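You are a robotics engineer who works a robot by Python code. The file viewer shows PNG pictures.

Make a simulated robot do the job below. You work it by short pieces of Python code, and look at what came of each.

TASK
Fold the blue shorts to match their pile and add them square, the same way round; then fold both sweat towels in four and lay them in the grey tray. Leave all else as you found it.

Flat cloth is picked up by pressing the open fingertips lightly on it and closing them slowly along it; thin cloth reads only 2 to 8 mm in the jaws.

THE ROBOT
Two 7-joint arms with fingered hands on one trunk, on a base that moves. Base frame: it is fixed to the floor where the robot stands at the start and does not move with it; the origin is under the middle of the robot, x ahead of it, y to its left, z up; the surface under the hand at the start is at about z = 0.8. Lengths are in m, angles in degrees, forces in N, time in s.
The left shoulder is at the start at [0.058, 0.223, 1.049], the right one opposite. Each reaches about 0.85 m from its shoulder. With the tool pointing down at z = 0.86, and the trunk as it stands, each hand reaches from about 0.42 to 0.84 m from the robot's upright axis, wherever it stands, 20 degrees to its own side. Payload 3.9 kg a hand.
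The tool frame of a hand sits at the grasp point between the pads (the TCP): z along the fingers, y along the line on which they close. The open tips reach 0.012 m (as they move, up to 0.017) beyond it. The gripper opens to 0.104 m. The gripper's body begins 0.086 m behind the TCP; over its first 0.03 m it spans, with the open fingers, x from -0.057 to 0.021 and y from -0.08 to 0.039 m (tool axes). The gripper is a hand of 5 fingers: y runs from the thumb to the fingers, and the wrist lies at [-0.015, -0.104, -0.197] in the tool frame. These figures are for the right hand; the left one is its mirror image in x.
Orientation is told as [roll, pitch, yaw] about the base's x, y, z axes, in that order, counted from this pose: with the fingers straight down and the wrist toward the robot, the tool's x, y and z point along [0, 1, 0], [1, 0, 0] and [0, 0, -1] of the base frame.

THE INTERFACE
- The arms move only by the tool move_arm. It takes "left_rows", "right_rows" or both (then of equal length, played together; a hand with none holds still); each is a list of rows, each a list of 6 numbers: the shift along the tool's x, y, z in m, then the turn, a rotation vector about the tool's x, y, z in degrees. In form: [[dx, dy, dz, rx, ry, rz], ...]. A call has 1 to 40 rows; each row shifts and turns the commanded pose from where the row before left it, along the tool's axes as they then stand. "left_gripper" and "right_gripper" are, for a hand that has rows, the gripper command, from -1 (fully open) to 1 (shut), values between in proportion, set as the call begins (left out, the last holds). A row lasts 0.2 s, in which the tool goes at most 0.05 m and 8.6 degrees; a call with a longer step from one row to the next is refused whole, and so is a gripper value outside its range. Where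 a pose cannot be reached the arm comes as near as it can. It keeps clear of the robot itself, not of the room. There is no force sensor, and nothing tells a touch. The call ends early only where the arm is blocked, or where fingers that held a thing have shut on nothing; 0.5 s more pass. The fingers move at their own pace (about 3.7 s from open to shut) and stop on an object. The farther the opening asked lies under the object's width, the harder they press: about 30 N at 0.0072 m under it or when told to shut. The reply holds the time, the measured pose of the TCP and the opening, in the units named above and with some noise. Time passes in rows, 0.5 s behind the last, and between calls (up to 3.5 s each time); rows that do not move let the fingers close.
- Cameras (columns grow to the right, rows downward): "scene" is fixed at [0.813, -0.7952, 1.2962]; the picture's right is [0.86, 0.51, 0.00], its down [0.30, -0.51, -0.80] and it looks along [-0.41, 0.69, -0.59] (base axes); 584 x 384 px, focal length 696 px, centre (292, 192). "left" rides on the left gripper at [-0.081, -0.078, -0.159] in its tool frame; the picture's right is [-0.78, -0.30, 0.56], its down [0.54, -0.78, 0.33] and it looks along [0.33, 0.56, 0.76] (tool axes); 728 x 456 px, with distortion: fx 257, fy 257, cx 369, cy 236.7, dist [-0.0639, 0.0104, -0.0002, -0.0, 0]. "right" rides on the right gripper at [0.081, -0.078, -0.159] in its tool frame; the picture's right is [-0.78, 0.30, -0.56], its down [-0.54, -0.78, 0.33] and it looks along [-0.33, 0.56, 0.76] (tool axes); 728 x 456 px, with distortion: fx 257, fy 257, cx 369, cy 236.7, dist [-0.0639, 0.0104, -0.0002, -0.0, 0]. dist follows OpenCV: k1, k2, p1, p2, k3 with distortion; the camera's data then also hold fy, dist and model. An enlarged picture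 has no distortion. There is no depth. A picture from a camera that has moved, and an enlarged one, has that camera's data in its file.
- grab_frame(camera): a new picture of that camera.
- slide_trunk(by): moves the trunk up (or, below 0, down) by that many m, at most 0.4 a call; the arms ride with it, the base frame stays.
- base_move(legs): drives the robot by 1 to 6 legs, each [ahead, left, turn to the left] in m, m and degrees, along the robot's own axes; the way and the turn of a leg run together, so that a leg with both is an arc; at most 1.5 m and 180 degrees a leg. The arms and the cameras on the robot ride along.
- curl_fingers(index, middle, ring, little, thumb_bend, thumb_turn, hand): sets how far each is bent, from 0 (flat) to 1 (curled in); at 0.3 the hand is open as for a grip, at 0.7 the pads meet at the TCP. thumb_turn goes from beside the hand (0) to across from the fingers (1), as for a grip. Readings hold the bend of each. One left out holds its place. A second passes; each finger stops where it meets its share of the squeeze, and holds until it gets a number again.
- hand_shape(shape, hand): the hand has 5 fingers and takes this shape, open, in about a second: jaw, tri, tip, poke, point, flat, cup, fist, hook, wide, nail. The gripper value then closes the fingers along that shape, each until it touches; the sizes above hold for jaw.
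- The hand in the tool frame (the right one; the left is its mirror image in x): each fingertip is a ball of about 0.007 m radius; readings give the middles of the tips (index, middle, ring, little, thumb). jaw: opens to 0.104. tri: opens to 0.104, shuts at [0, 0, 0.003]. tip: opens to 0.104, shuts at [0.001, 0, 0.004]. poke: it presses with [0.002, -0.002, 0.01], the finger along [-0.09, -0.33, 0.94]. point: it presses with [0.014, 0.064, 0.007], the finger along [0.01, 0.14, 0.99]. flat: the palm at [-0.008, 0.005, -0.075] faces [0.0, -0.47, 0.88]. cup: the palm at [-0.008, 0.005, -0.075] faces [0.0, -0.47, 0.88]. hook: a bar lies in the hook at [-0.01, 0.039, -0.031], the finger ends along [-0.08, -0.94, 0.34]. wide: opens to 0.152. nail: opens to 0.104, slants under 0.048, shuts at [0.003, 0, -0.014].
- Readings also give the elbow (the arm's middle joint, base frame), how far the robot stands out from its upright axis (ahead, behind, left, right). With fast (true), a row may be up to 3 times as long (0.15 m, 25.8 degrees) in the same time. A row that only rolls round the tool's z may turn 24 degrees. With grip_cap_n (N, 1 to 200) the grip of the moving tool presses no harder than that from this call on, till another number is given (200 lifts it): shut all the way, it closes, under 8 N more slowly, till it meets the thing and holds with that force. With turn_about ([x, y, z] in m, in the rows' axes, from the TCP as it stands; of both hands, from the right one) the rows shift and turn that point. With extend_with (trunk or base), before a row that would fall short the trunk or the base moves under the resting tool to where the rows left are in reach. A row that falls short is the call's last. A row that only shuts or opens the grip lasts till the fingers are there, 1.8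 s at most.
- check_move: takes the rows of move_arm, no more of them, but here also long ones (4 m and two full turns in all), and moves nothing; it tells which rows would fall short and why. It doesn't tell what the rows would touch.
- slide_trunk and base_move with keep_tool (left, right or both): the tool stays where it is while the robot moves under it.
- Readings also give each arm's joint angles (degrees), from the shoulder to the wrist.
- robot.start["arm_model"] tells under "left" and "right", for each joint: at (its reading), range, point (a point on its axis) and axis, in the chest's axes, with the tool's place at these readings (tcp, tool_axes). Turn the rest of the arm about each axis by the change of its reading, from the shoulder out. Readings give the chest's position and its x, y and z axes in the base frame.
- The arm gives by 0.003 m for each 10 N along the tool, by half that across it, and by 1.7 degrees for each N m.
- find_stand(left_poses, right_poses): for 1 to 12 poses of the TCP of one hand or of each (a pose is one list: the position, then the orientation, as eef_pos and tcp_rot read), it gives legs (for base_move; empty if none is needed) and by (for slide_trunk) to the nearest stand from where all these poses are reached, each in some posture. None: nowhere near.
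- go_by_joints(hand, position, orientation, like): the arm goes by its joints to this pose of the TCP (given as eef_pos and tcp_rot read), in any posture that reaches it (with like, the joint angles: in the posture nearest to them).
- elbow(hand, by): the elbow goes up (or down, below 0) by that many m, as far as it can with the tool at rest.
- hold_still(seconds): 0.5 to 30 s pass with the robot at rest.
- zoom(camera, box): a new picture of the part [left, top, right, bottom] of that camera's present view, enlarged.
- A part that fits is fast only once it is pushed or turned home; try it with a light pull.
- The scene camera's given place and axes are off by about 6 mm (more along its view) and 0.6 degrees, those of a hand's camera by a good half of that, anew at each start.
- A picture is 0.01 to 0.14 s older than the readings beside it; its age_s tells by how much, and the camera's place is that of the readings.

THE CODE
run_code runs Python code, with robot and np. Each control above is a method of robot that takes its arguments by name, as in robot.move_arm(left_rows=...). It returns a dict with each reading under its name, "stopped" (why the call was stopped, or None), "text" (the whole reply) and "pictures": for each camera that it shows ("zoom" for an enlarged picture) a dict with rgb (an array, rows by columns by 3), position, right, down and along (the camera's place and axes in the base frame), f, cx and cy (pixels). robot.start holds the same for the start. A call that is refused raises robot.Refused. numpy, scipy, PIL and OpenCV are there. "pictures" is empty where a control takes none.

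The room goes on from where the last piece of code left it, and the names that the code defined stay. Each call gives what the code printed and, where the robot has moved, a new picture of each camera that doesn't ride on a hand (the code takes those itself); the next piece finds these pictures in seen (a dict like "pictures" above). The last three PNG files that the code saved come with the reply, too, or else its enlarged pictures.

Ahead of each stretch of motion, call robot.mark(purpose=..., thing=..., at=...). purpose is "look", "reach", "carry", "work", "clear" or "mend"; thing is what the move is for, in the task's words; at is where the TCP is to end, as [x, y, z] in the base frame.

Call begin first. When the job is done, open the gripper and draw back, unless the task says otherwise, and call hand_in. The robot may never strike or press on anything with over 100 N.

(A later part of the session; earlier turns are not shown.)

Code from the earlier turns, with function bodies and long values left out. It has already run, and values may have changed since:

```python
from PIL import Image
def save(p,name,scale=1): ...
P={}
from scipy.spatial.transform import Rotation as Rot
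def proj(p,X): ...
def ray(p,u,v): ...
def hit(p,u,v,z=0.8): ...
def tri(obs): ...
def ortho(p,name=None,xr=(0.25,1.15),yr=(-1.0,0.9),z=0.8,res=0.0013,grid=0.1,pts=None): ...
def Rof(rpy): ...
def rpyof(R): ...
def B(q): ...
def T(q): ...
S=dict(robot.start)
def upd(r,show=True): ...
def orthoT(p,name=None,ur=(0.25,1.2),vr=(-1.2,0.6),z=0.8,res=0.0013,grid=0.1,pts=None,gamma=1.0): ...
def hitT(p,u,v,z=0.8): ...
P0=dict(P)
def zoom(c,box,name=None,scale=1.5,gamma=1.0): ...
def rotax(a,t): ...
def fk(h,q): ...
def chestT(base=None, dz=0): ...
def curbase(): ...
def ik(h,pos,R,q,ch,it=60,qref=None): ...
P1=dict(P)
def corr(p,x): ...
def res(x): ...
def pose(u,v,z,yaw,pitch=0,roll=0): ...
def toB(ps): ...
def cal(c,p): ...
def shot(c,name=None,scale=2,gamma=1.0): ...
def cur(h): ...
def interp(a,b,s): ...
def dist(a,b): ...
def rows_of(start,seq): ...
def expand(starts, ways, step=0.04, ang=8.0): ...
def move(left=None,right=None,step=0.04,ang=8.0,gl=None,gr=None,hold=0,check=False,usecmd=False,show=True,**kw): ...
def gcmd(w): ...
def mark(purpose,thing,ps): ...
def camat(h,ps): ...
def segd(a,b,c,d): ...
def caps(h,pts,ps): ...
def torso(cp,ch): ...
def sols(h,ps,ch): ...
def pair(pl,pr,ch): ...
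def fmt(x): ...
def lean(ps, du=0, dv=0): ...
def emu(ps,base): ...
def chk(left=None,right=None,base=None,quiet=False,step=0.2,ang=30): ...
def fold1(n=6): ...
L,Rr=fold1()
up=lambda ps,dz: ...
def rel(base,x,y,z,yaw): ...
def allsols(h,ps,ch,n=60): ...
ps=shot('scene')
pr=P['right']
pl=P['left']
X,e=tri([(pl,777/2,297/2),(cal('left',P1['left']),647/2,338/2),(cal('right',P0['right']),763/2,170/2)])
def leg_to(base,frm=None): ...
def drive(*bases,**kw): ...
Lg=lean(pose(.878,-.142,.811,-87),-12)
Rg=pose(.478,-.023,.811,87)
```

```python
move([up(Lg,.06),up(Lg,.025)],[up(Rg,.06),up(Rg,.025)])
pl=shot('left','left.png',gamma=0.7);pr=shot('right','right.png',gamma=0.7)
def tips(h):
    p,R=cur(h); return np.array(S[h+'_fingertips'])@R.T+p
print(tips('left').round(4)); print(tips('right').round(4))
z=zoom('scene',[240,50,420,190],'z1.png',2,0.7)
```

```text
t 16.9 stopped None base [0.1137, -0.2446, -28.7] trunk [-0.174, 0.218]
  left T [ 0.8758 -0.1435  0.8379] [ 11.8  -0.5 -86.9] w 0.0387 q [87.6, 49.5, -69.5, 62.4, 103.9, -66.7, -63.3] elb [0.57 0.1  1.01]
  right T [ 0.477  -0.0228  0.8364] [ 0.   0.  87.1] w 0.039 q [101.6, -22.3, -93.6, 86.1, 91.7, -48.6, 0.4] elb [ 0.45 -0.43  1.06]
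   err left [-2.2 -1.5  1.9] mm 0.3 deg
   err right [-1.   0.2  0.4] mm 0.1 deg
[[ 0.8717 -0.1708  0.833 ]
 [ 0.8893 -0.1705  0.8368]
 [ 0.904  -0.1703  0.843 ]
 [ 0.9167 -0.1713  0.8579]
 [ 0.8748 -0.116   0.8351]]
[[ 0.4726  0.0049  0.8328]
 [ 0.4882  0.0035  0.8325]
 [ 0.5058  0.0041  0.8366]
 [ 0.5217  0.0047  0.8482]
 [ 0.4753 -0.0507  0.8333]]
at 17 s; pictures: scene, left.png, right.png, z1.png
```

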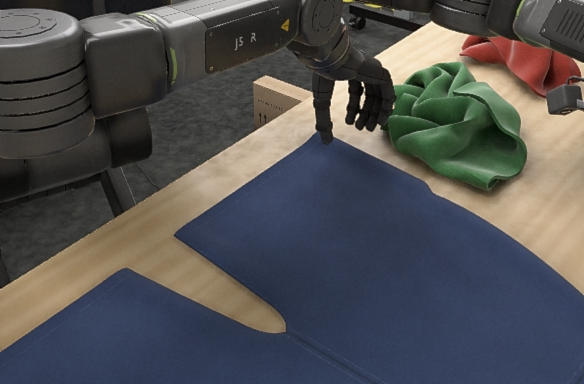

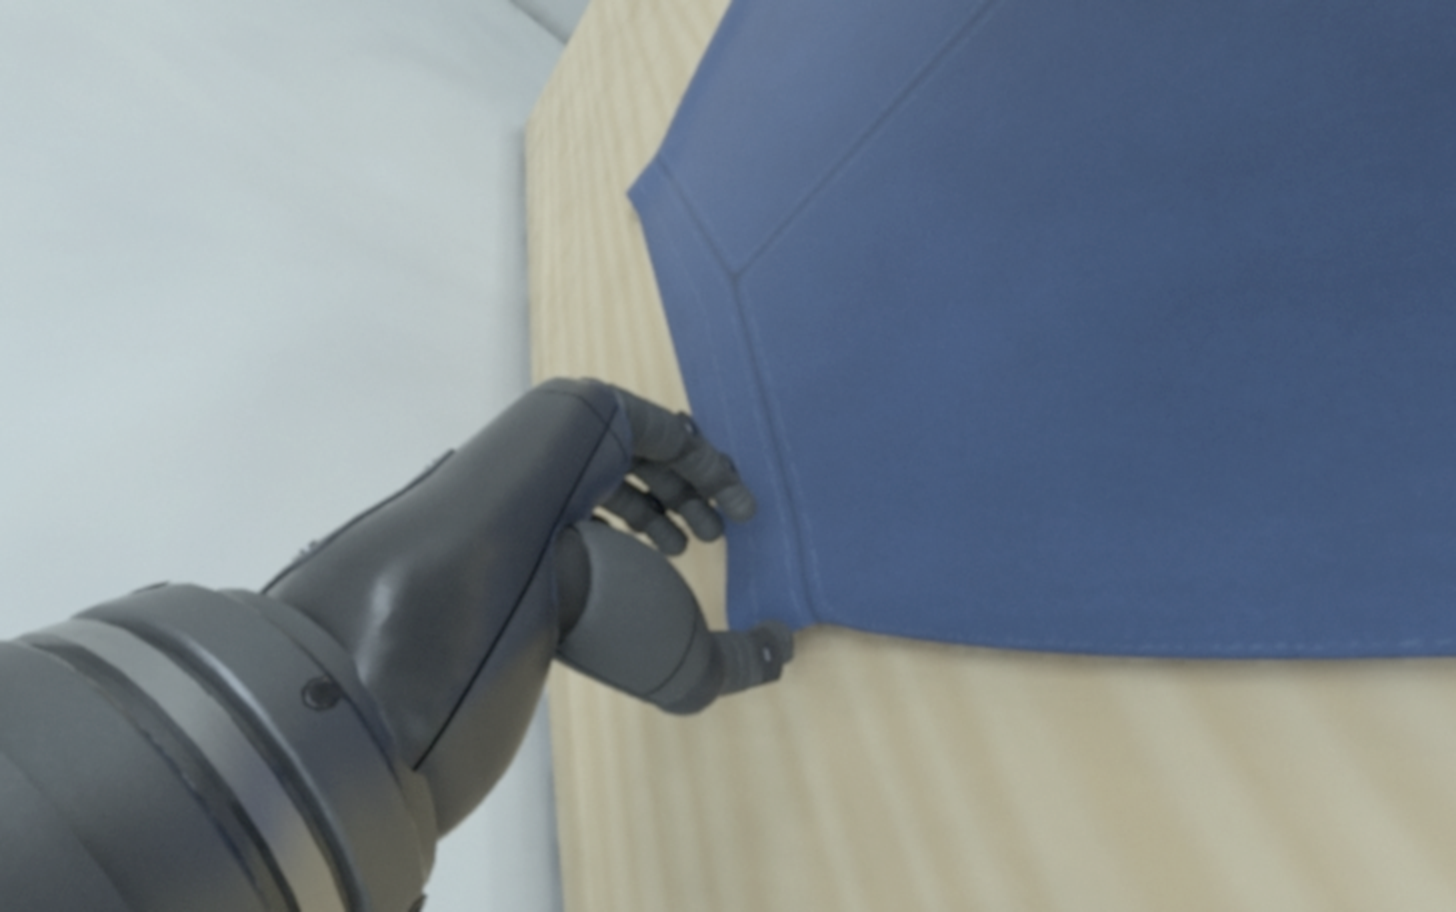

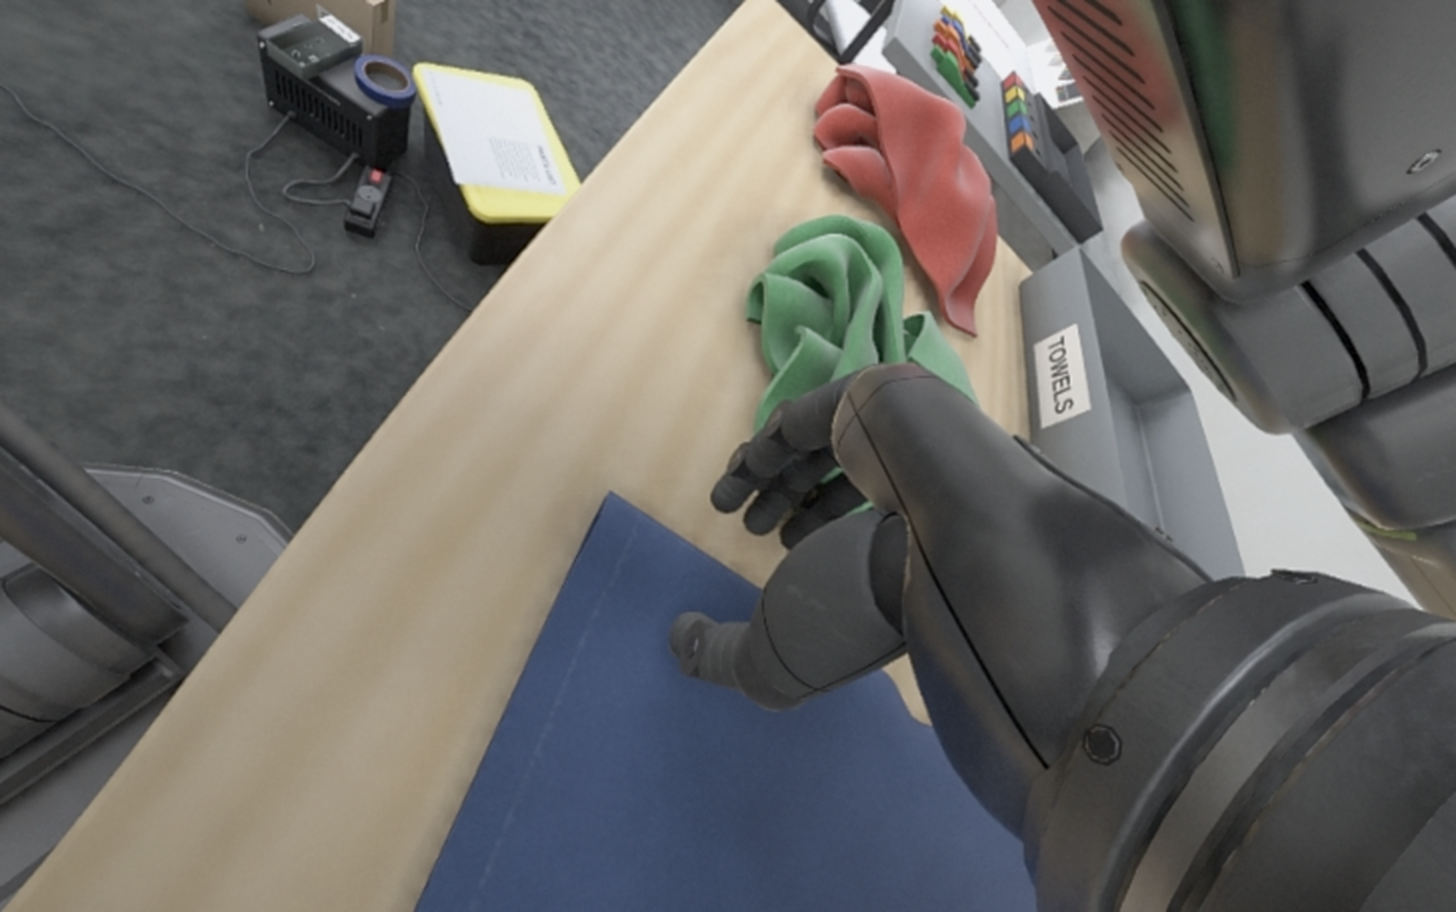

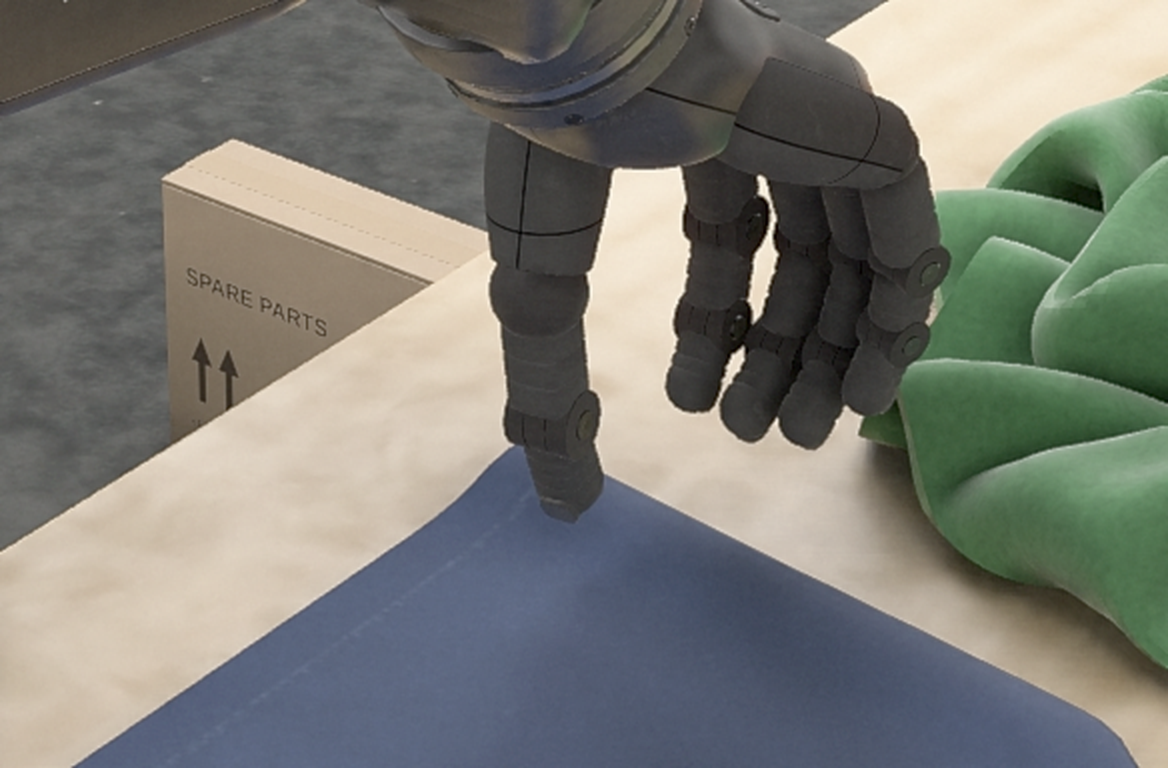

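```python
zc=cal('scene',z)
print(proj(zc,np.array([B(t) for t in tips('right')]))*2, proj(z,np.array([B(t) for t in tips('right')]))*2)
print(proj(pr,np.array([B(t) for t in tips('right')]))*2, proj(pl,np.array([B(t) for t in tips('left')]))*2)
for zz in(0.805,0.81,0.82): print(zz,hitT(pl,817/2,626/2,zz).round(4),hitT(pl,728/2,630/2,zz).round(4),hitT(pr,611/2,492/2,zz).round(4),hitT(pr,760/2,586/2,zz).round(4))
X,e=tri([(pl,627/2,192/2),(cal('left',P1['left']),781/2,165/2),(cal('right',P0['right']),896/2,270/2)]); print('waist R',T(X),e)
X,e=tri([(pl,737/2,278/2),(cal('left',P1['left']),647/2,338/2),(cal('right',P0['right']),763/2,170/2)]); print('F',T(X),e)
X,e=tri([(pr,611/2,492/2),(cal('left',P0['left']),890/2,746/2),(cal('scene',P0['scene']),640/2,261/2)]); print('D',T(X),e)
```

```text
[[688.20661524 392.71774812]
 [738.22427392 416.37489786]
 [802.10264443 423.8755913 ]
 [864.21562604 401.78826748]
 [563.42821622 488.15123203]] [[699.35368525 333.50474447]
 [749.50486405 356.89634984]
 [813.52049106 363.98051197]
 [875.71871372 341.28809905]
 [574.30273411 428.71686071]]
[[740.49656555 500.61153247]
 [769.07120417 521.5072162 ]
 [807.48019772 536.87293325]
 [854.56580493 546.10797342]
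 [706.82350007 637.14402944]] [[744.71569062 500.24876431]
 [710.50385546 520.84163838]
 [677.94285175 535.79429153]
 [631.69627427 543.07505917]
 [774.53797652 633.45999417]]
0.805 [ 0.8771 -0.1204  0.805 ] [ 0.9252 -0.1379  0.805 ] [ 0.4297 -0.0058  0.805 ] [ 0.5088 -0.0114  0.805 ]
0.81 [ 0.8737 -0.1189  0.81  ] [ 0.9204 -0.1359  0.81  ] [ 0.4287 -0.0082  0.81  ] [ 0.5057 -0.0137  0.81  ]
0.82 [ 0.8669 -0.1159  0.82  ] [ 0.9108 -0.1319  0.82  ] [ 0.4267 -0.013   0.82  ] [ 0.4994 -0.0182  0.82  ]
waist R [ 0.91216936 -0.51149517  0.81153358] [array([0.2, 0.4]), array([-1. ,  0.8]), array([0.8, 0.7])]
F [ 0.85129144 -0.31863718  0.80513192] [array([-0.2,  0. ]), array([-0.3,  0. ]), array([-0.1,  0.3])]
D [ 0.43176726 -0.00451013  0.8069226 ] [array([ 3.7, -0.8]), array([1.4, 1.9]), array([-0.4,  0.8])]
at 17 s; pictures: none, as the robot has not moved
```

```python
Lg=lean(pose(.882,-.135,.809,-87),-12); Rg=pose(.478,-.022,.809,87)
move([up(Lg,.012),Lg],[up(Rg,.012),Rg],step=[0.02,0.006])
print(tips('left').round(4)); print(tips('right').round(4)); print(S['left_bend'],S['right_bend'])
pl=shot('left','left.png',gamma=0.7);pr=shot('right','right.png',gamma=0.7)
z=zoom('scene',[260,80,400,190],'z1.png',2,0.7)
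```

```text
t 18.0 stopped None base [0.1137, -0.2446, -28.8] trunk [-0.174, 0.218]
  left T [ 0.8827 -0.1355  0.8131] [ 12.4  -1.2 -87.3] w 0.0387 q [84.5, 48.8, -68.9, 58.9, 105.5, -64.6, -68.6] elb [0.57 0.1  1.  ]
  right T [ 0.4776 -0.0218  0.8129] [ 0.   0.1 87.1] w 0.0395 q [92.6, -22.4, -92.1, 84.9, 83.9, -53.0, -0.8] elb [ 0.45 -0.43  1.01]
   err left [ 0.7 -0.5  4.1] mm 0.7 deg
   err right [-0.4  0.2  3.9] mm 0.1 deg
[[ 0.8791 -0.1612  0.8098]
 [ 0.896  -0.1625  0.8124]
 [ 0.9106 -0.1624  0.8188]
 [ 0.9231 -0.1632  0.8339]
 [ 0.8819 -0.1079  0.81  ]]
[[ 0.4733  0.0058  0.8093]
 [ 0.4889  0.0045  0.809 ]
 [ 0.5064  0.0051  0.8131]
 [ 0.5224  0.0057  0.8246]
 [ 0.4763 -0.0502  0.8101]]
[0.56, 0.55, 0.54, 0.54, 0.55, 1.0] [0.55, 0.55, 0.55, 0.55, 0.57, 1.0]
at 18 s; pictures: scene, left.png, right.png, z1.png
```

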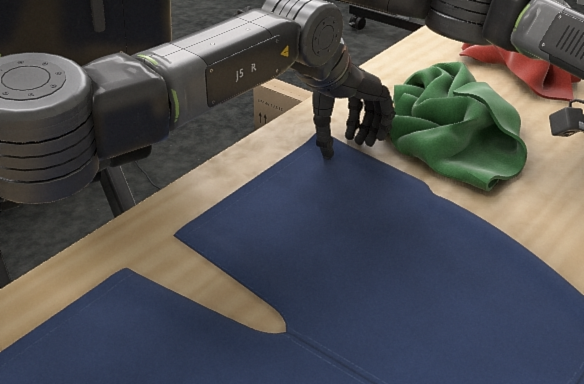

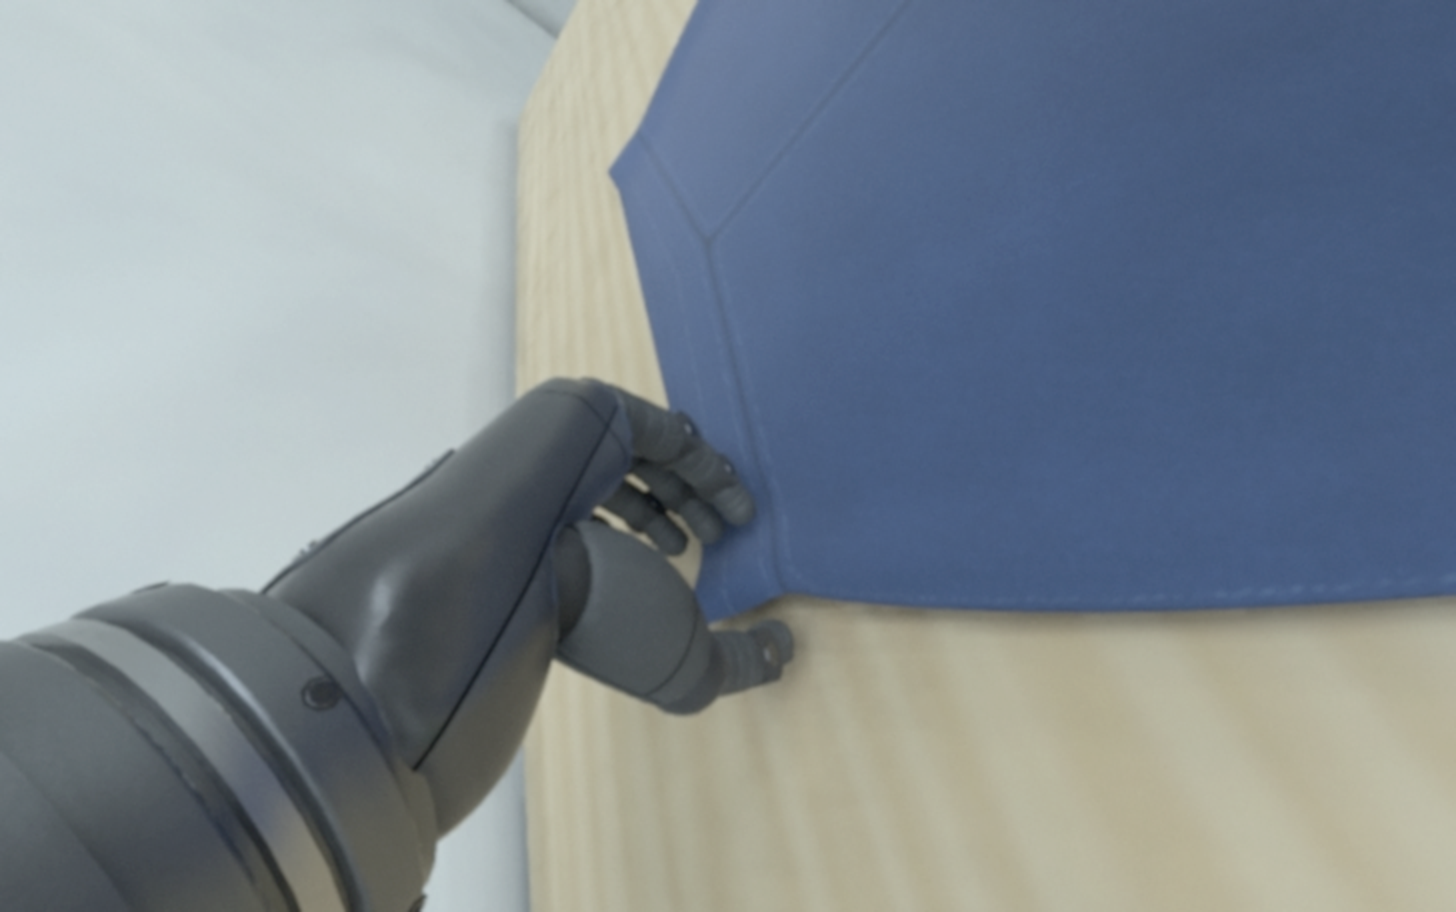

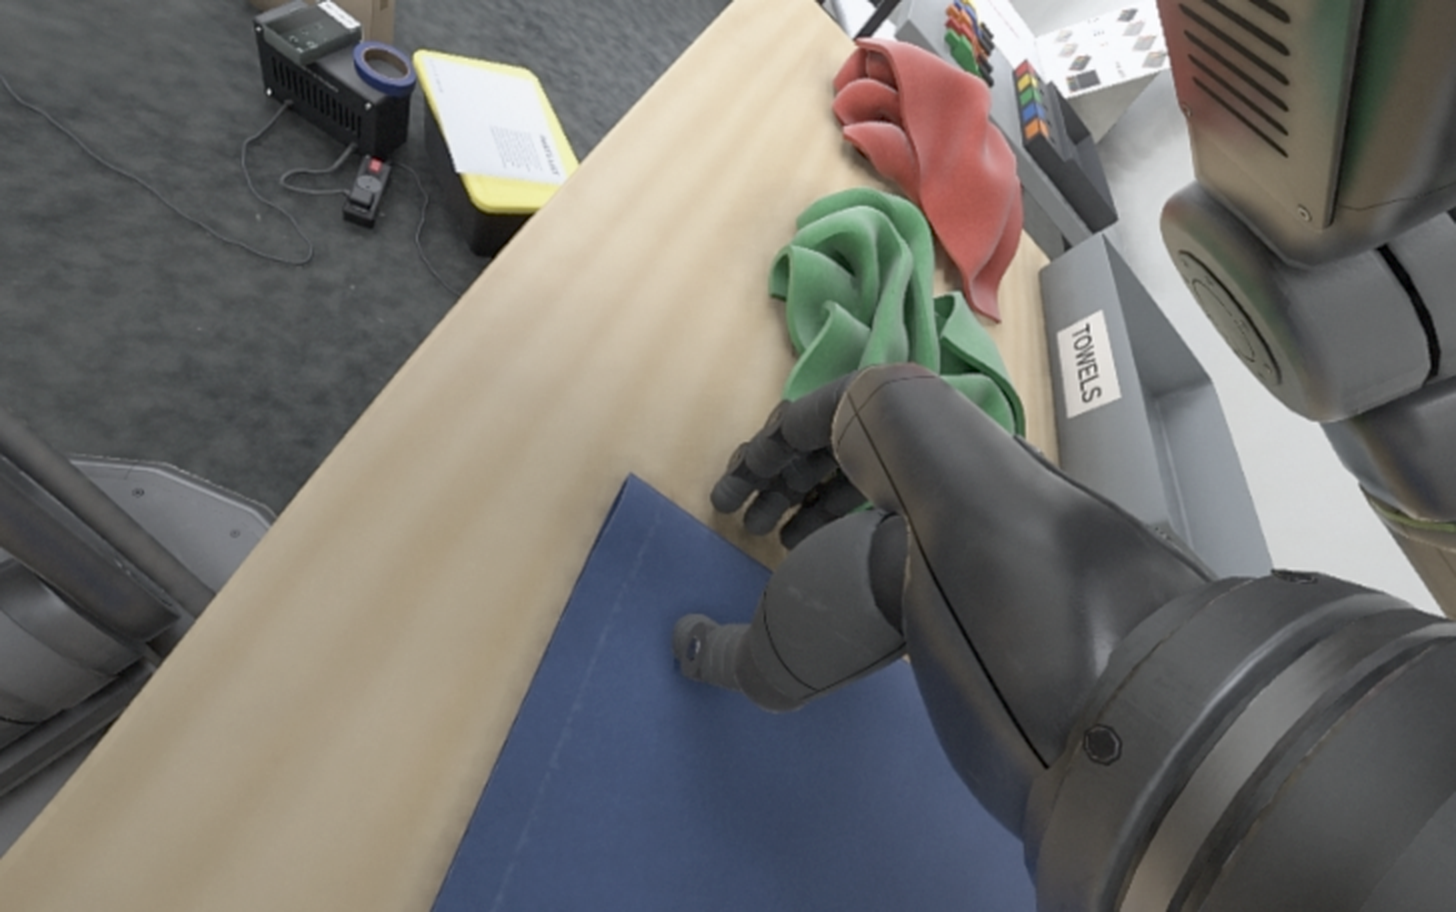

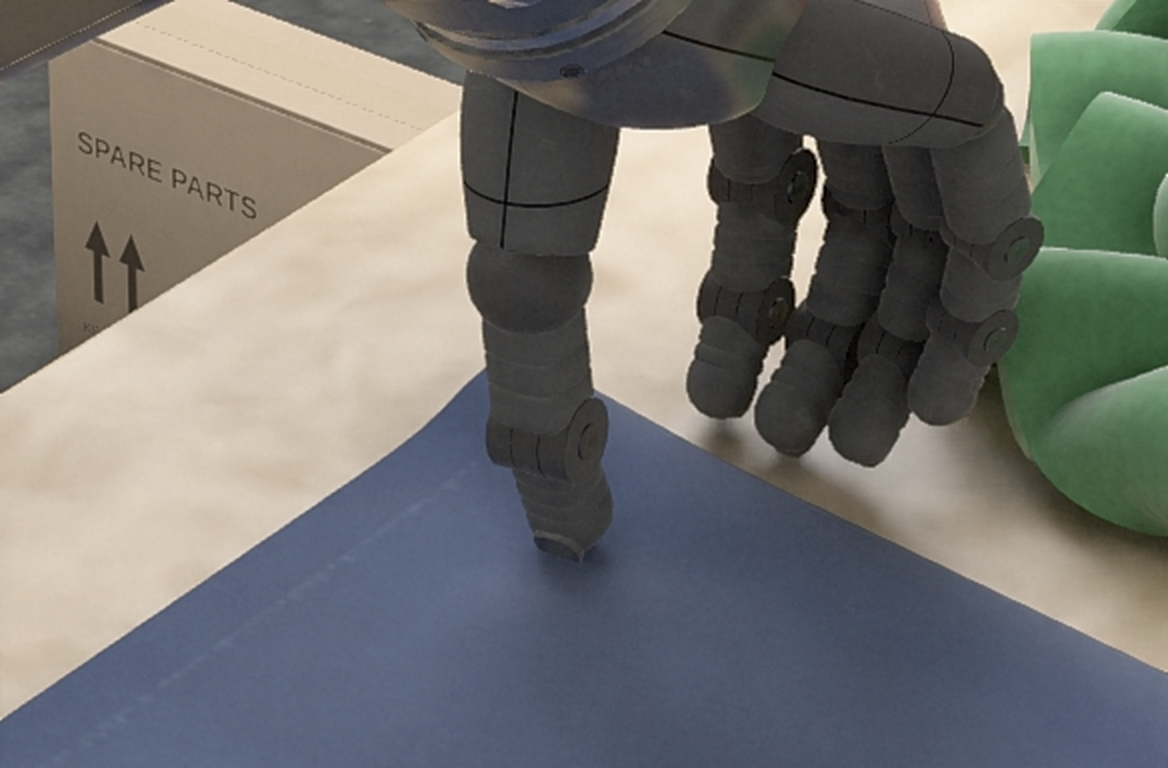

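```python
sh=lambda ps,du=0,dv=0,dz=0:(ps[0]+np.array([du,dv,dz]),ps[1])
mark('work','blue shorts',sh(Lg,0,-.008))
move([sh(Lg,0,-.008,-.0005)],[sh(Rg,0,-.008,-.0005)],step=0.0012,gl=1,gr=1,usecmd=True,hold=2)
print(tips('left').round(4)); print(tips('right').round(4)); print(S['left_bend'],S['right_bend'])
zl=zoom('left',[300,220,470,370],'z2.png',1.5,0.6); zr=zoom('right',[270,200,450,370],'z3.png',1.5,0.6)
z=zoom('scene',[260,80,400,190],'z1.png',2,0.7)
```

```text
t 20.3 stopped None base [0.1137, -0.2446, -28.8] trunk [-0.174, 0.218]
  left T [ 0.883  -0.1444  0.8131] [ 12.5  -1.2 -87.4] w 0.0003 q [84.7, 47.9, -68.9, 58.7, 104.9, -64.4, -67.9] elb [0.58 0.09 1.  ]
  right T [ 0.479  -0.0297  0.8123] [ 0.   0.1 87.1] w 0.0055 q [92.6, -21.0, -92.0, 86.1, 83.9, -53.0, -1.0] elb [ 0.45 -0.44  1.01]
   err left [ 1.  -1.4  4.6] mm 0.8 deg
   err right [1.  0.3 3.8] mm 0.1 deg
[[ 0.8786 -0.1602  0.8093]
 [ 0.8956 -0.1486  0.8113]
 [ 0.9092 -0.1477  0.8183]
 [ 0.9232 -0.1475  0.8349]
 [ 0.8815 -0.1437  0.8108]]
[[ 0.4727 -0.0312  0.811 ]
 [ 0.4903 -0.0308  0.8091]
 [ 0.5066 -0.0314  0.8114]
 [ 0.5225 -0.0316  0.8239]
 [ 0.4793 -0.0476  0.8108]]
[0.65, 0.7, 0.71, 0.71, 0.7, 1.0] [0.72, 0.72, 0.71, 0.72, 0.59, 1.0]
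at 21 s; pictures: scene, z2.png, z3.png, z1.png
```

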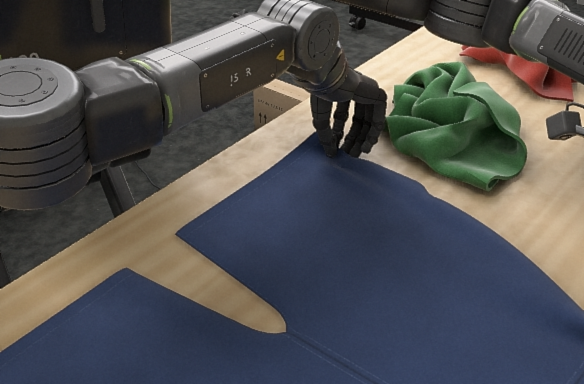

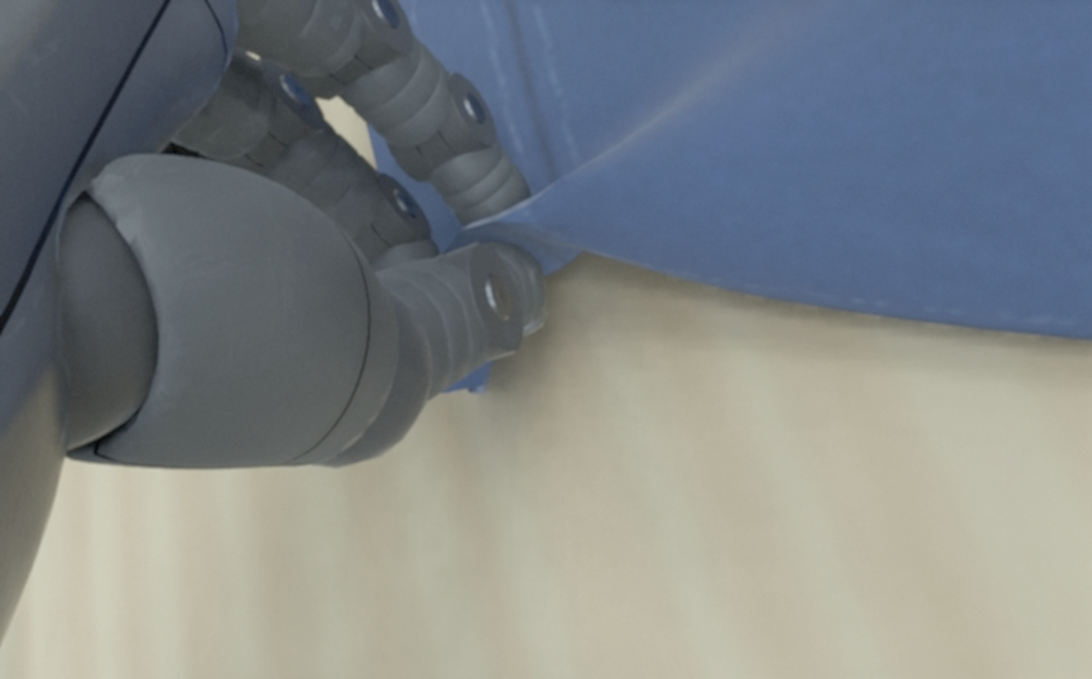

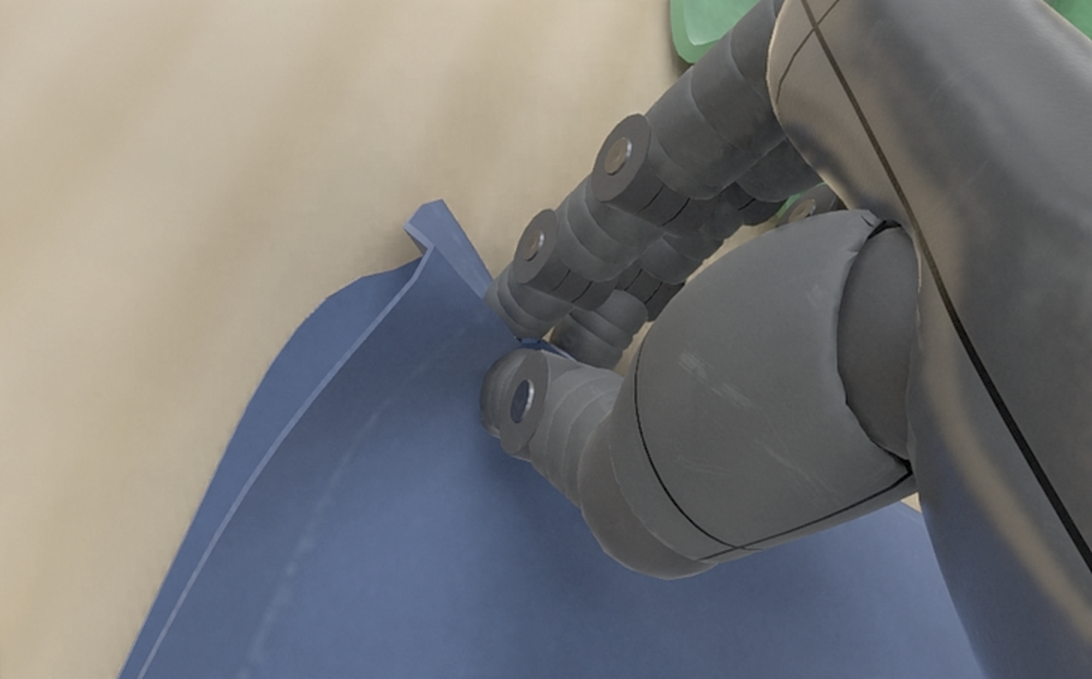

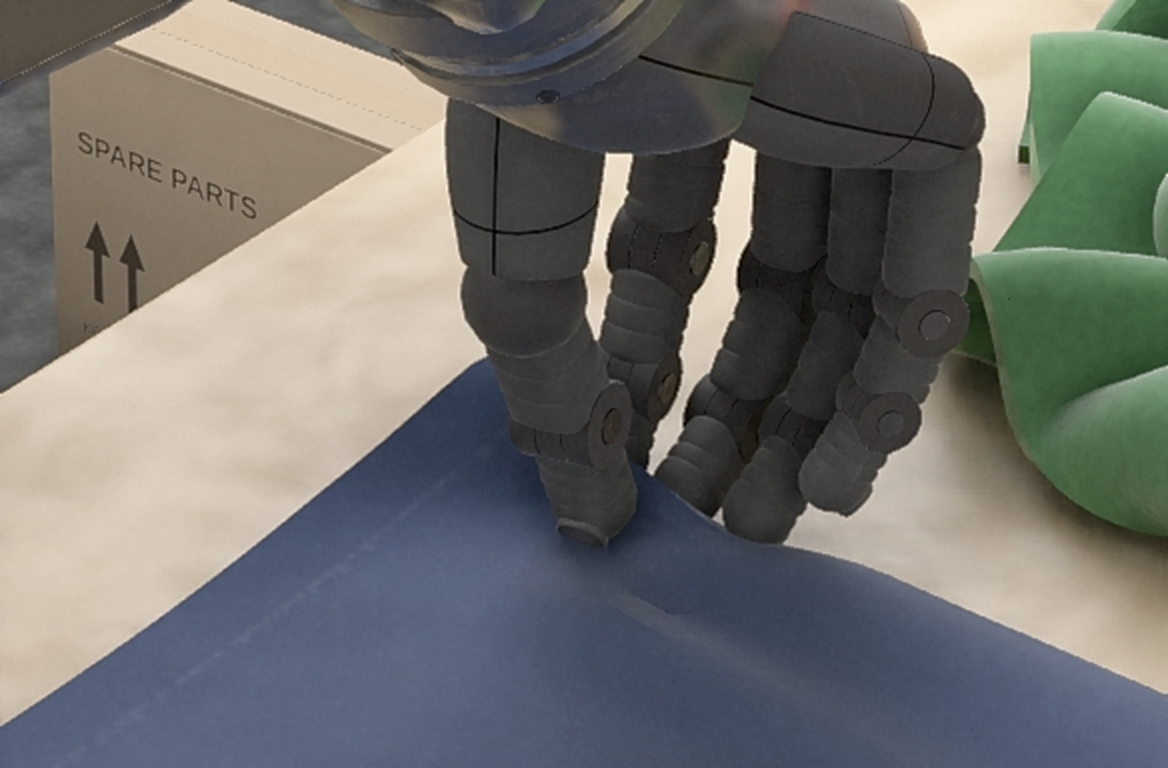

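```python
V0=-0.319
def f1(x,h,s):
    l=lean(pose(.882-.004*s,V0+.170*x,.813+.170*h+.012*s,-87+10*s),-12-13*s,-15*s)
    r=lean(pose(.478,V0+.281*x,.813+.281*h+.012*s,87),0,-25*s)
    return l,r
W=[f1(1,.04,0),f1(.72,.3,.1),f1(.35,.52,.3),f1(0,.6,.5),f1(-.35,.55,.7),f1(-.7,.35,.9),f1(-.93,.1,1)]
print(chk([w[0] for w in W],[w[1] for w in W]))
mark('work','blue shorts',W[-1][1])
move([w[0] for w in W[:2]],[w[1] for w in W[:2]],step=[0.006,0.02],usecmd=True)
print(S['left_fingertips'],S['right_fingertips'])
pl=shot('left','left.png',gamma=0.7);pr=shot('right','right.png',gamma=0.7)
```

```text
every row is in reach
t 23.8 stopped None base [0.1137, -0.2446, -28.7] trunk [-0.174, 0.218]
  left T [ 0.8804 -0.1961  0.8664] [ 13.5   0.3 -86.4] w 0.0 q [91.4, 43.7, -70.5, 62.0, 99.2, -66.4, -56.7] elb [0.59 0.07 1.02]
  right T [ 0.4782 -0.1165  0.8981] [ 0.2 -2.2 87. ] w 0.0 q [105.2, -4.6, -86.8, 101.5, 97.1, -52.4, -1.9] elb [ 0.44 -0.53  1.08]
   err left [-1.2  0.5  1.2] mm 0.4 deg
   err right [ 0.2  0.2 -0.4] mm 0.3 deg
[[-0.0055, 0.0162, 0.0026], [0.013, 0.0013, 0.0035], [0.0265, 0.0046, 0.0006], [0.0437, 0.0054, -0.0125], [-0.0018, 0.0016, 0.001]] [[0.0068, -0.0005, 0.0031], [-0.01, 0.0009, 0.0039], [-0.0274, 0.0009, 0.001], [-0.0435, 0.0003, -0.0116], [0.0002, -0.0133, 0.0025]]
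at 24 s; pictures: scene, left.png, right.png
```

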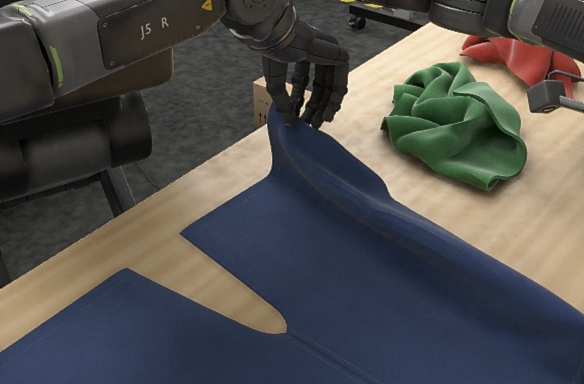

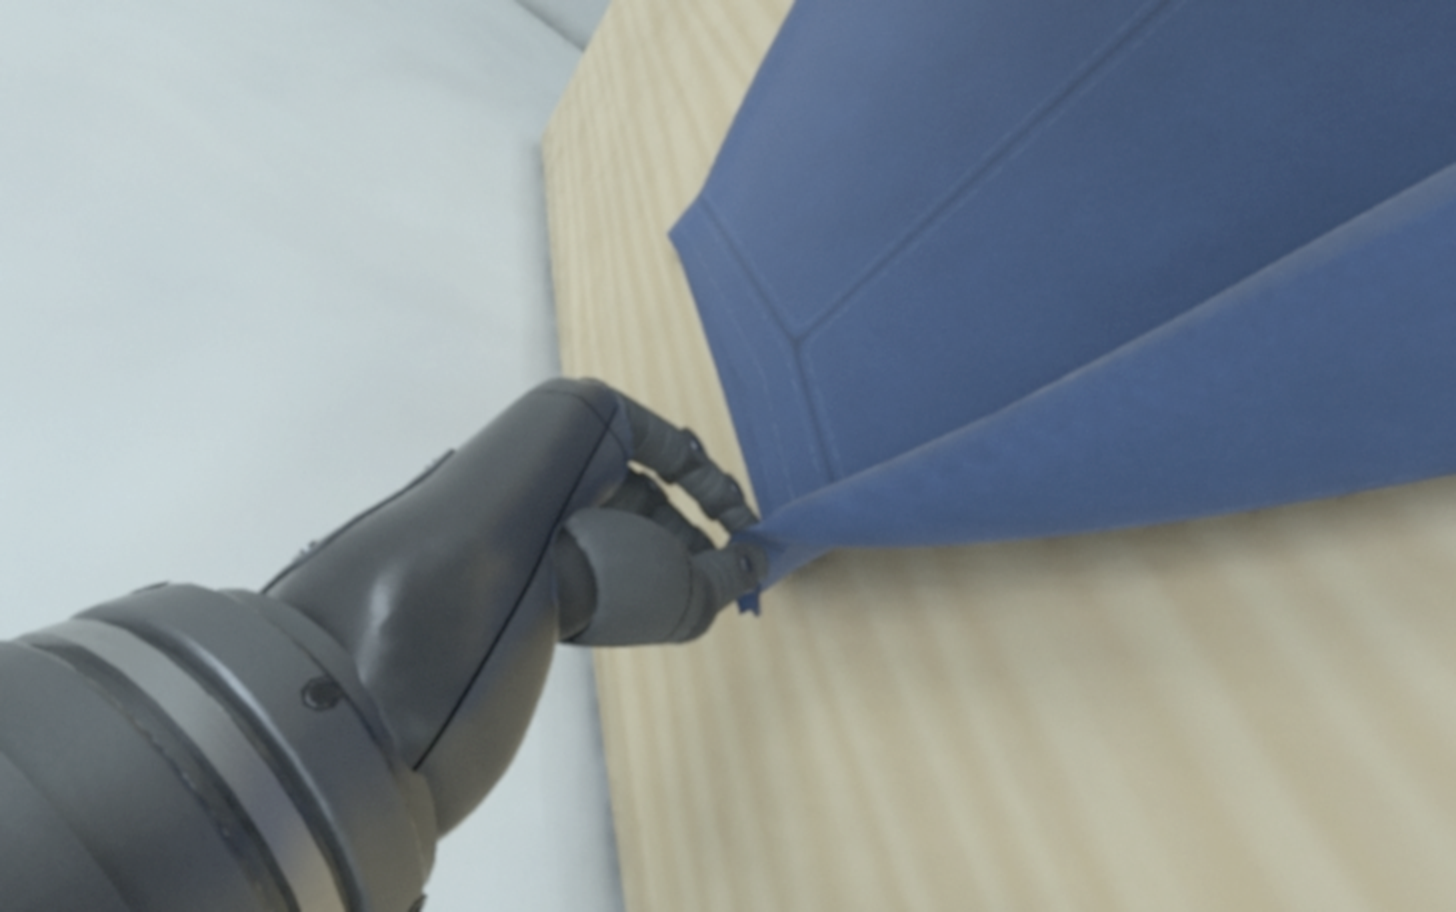

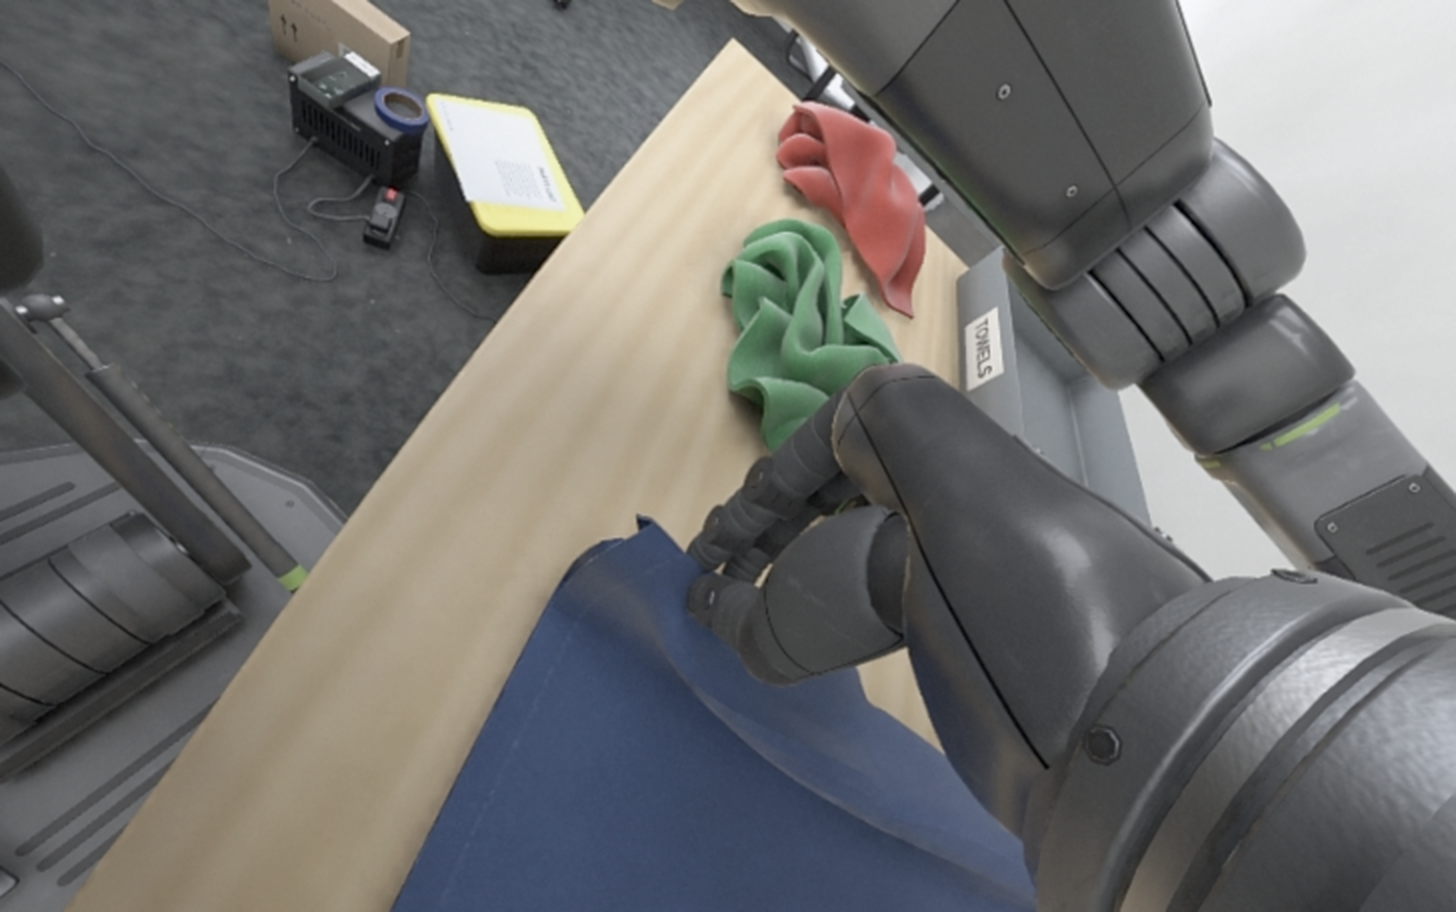

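```python
W[2]=f1(.36,.6,.3); W[3]=f1(0,.72,.55); W[4]=f1(-.36,.62,.8); W[5]=f1(-.72,.36,1)
print(chk([w[0] for w in W[2:]],[w[1] for w in W[2:]]))
move([w[0] for w in W[2:6]],[w[1] for w in W[2:6]],step=0.03,usecmd=True)
pl=shot('left','left.png',gamma=0.7);pr=shot('right','right.png',gamma=0.7)
```

```text
every row is in reach
t 28.8 stopped None base [0.1137, -0.2446, -28.7] trunk [-0.174, 0.218]
  left T [ 0.8766 -0.4401  0.8861] [ 27.6   9.2 -78.6] w 0.0 q [100.9, 5.7, -83.8, 39.6, 76.2, -58.6, -33.0] elb [ 0.59 -0.15  1.06]
  right T [ 0.4783 -0.5215  0.9254] [  1.2 -24.8  86.7] w 0.0 q [77.1, 56.5, -57.2, 100.5, 136.9, -80.1, -65.3] elb [ 0.2  -0.77  0.99]
   err left [-1.4  1.3 -0.1] mm 0.5 deg
   err right [ 0.3 -0.2 -0.8] mm 0.3 deg
at 29 s; pictures: scene, left.png, right.png
```

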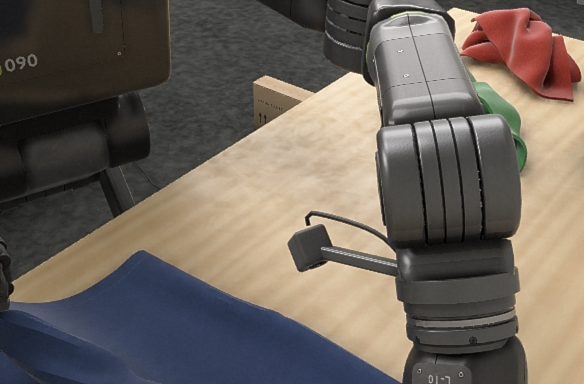

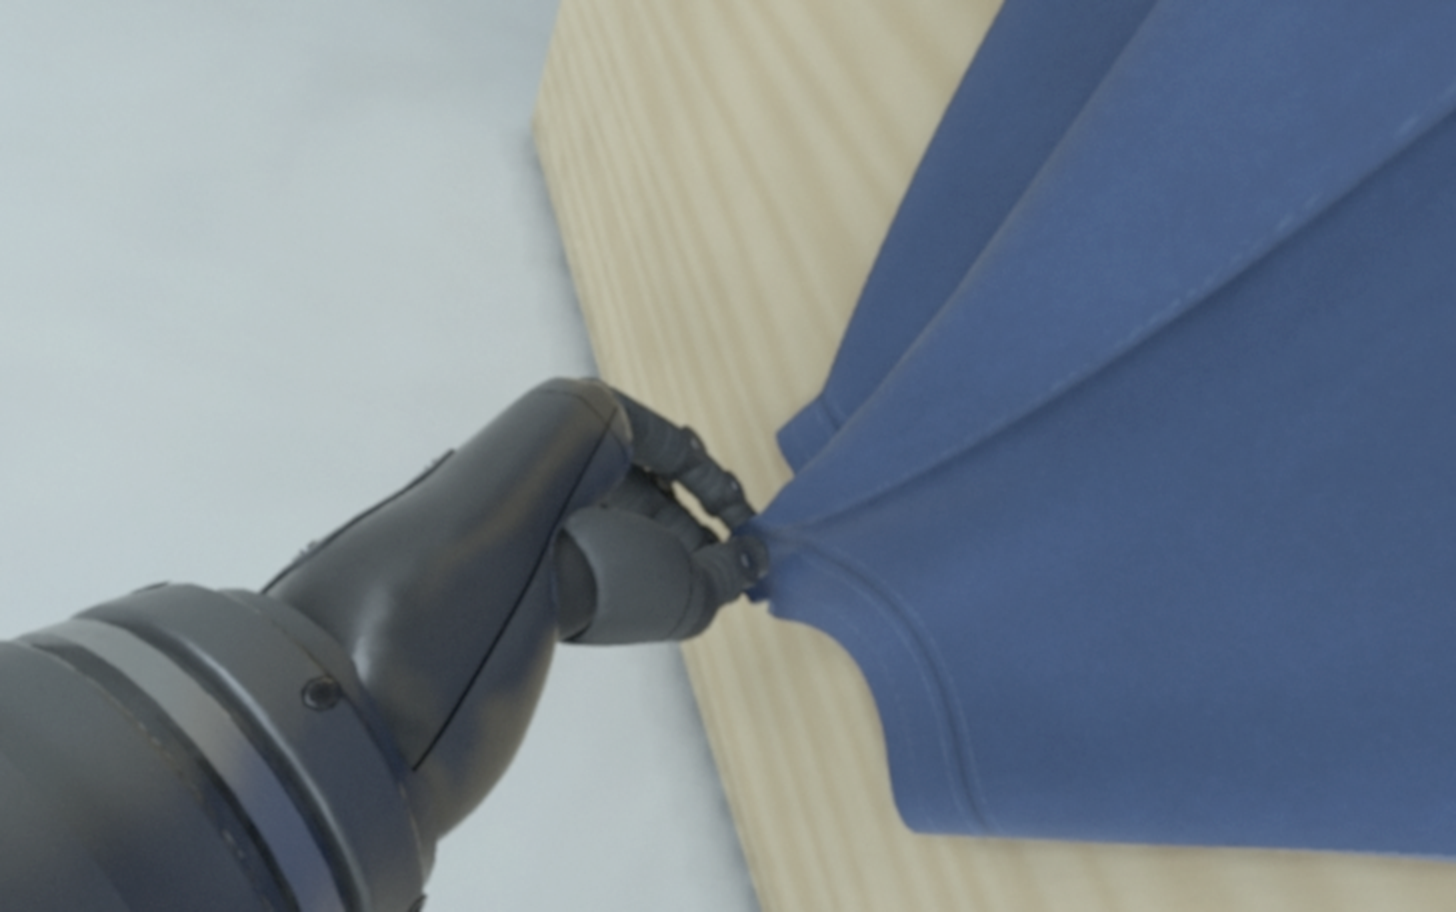

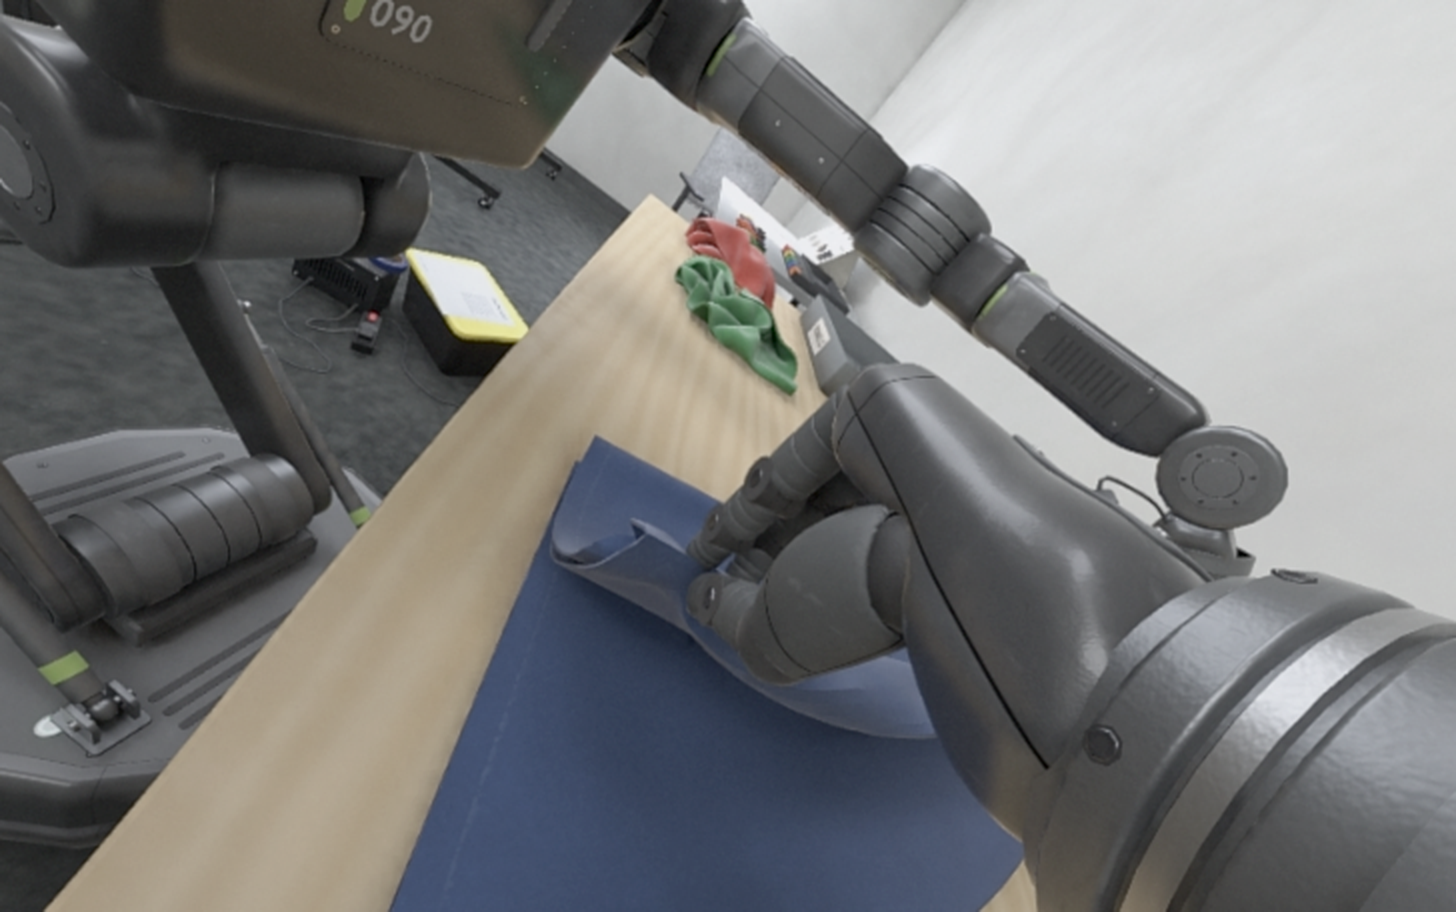

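```python
w=f1(-.955,.035,1); w=(sh(w[0],0,0,.004),w[1])
print(w[0][0],w[1][0]); print(chk([w[0]],[w[1]]))
move([w[0]],[w[1]],step=0.025,usecmd=True)
pl=shot('left','left.png',gamma=0.7);pr=shot('right','right.png',gamma=0.7)
a=orthoT(pl,None,ur=(0.38,1.0),vr=(-0.72,-0.22),z=0.81,res=0.0008,grid=0.05,gamma=0.6)
b=orthoT(pr,None,ur=(0.38,1.0),vr=(-0.72,-0.22),z=0.81,res=0.0008,grid=0.05,gamma=0.6)
def hcat(ims,name):
    I=Image.new('RGB',(sum(i.width for i in ims),max(i.height for i in ims))); x=0
    for i in ims: I.paste(i,(x,0)); x+=i.width
    I.save(name)
hcat([a,b],'o.png')
```

```text
[ 0.878   -0.48135  0.83495] [ 0.478    -0.587355  0.834835]
every row is in reach
t 30.4 stopped None base [0.1137, -0.2446, -28.7] trunk [-0.174, 0.218]
  left T [ 0.8774 -0.481   0.8351] [ 27.5   9.2 -78.6] w 0.0 q [97.1, -9.4, -81.1, 14.5, 77.8, -52.4, -44.6] elb [ 0.55 -0.22  1.04]
  right T [ 0.4784 -0.5872  0.8338] [  1.3 -25.   86.6] w 0.0 q [68.5, 58.1, -59.3, 88.4, 135.4, -85.2, -82.9] elb [ 0.18 -0.77  0.96]
   err left [-0.6  0.4  0.1] mm 0.5 deg
   err right [ 0.4  0.2 -1. ] mm 0.2 deg
at 31 s; pictures: scene, left.png, right.png, o.png
```

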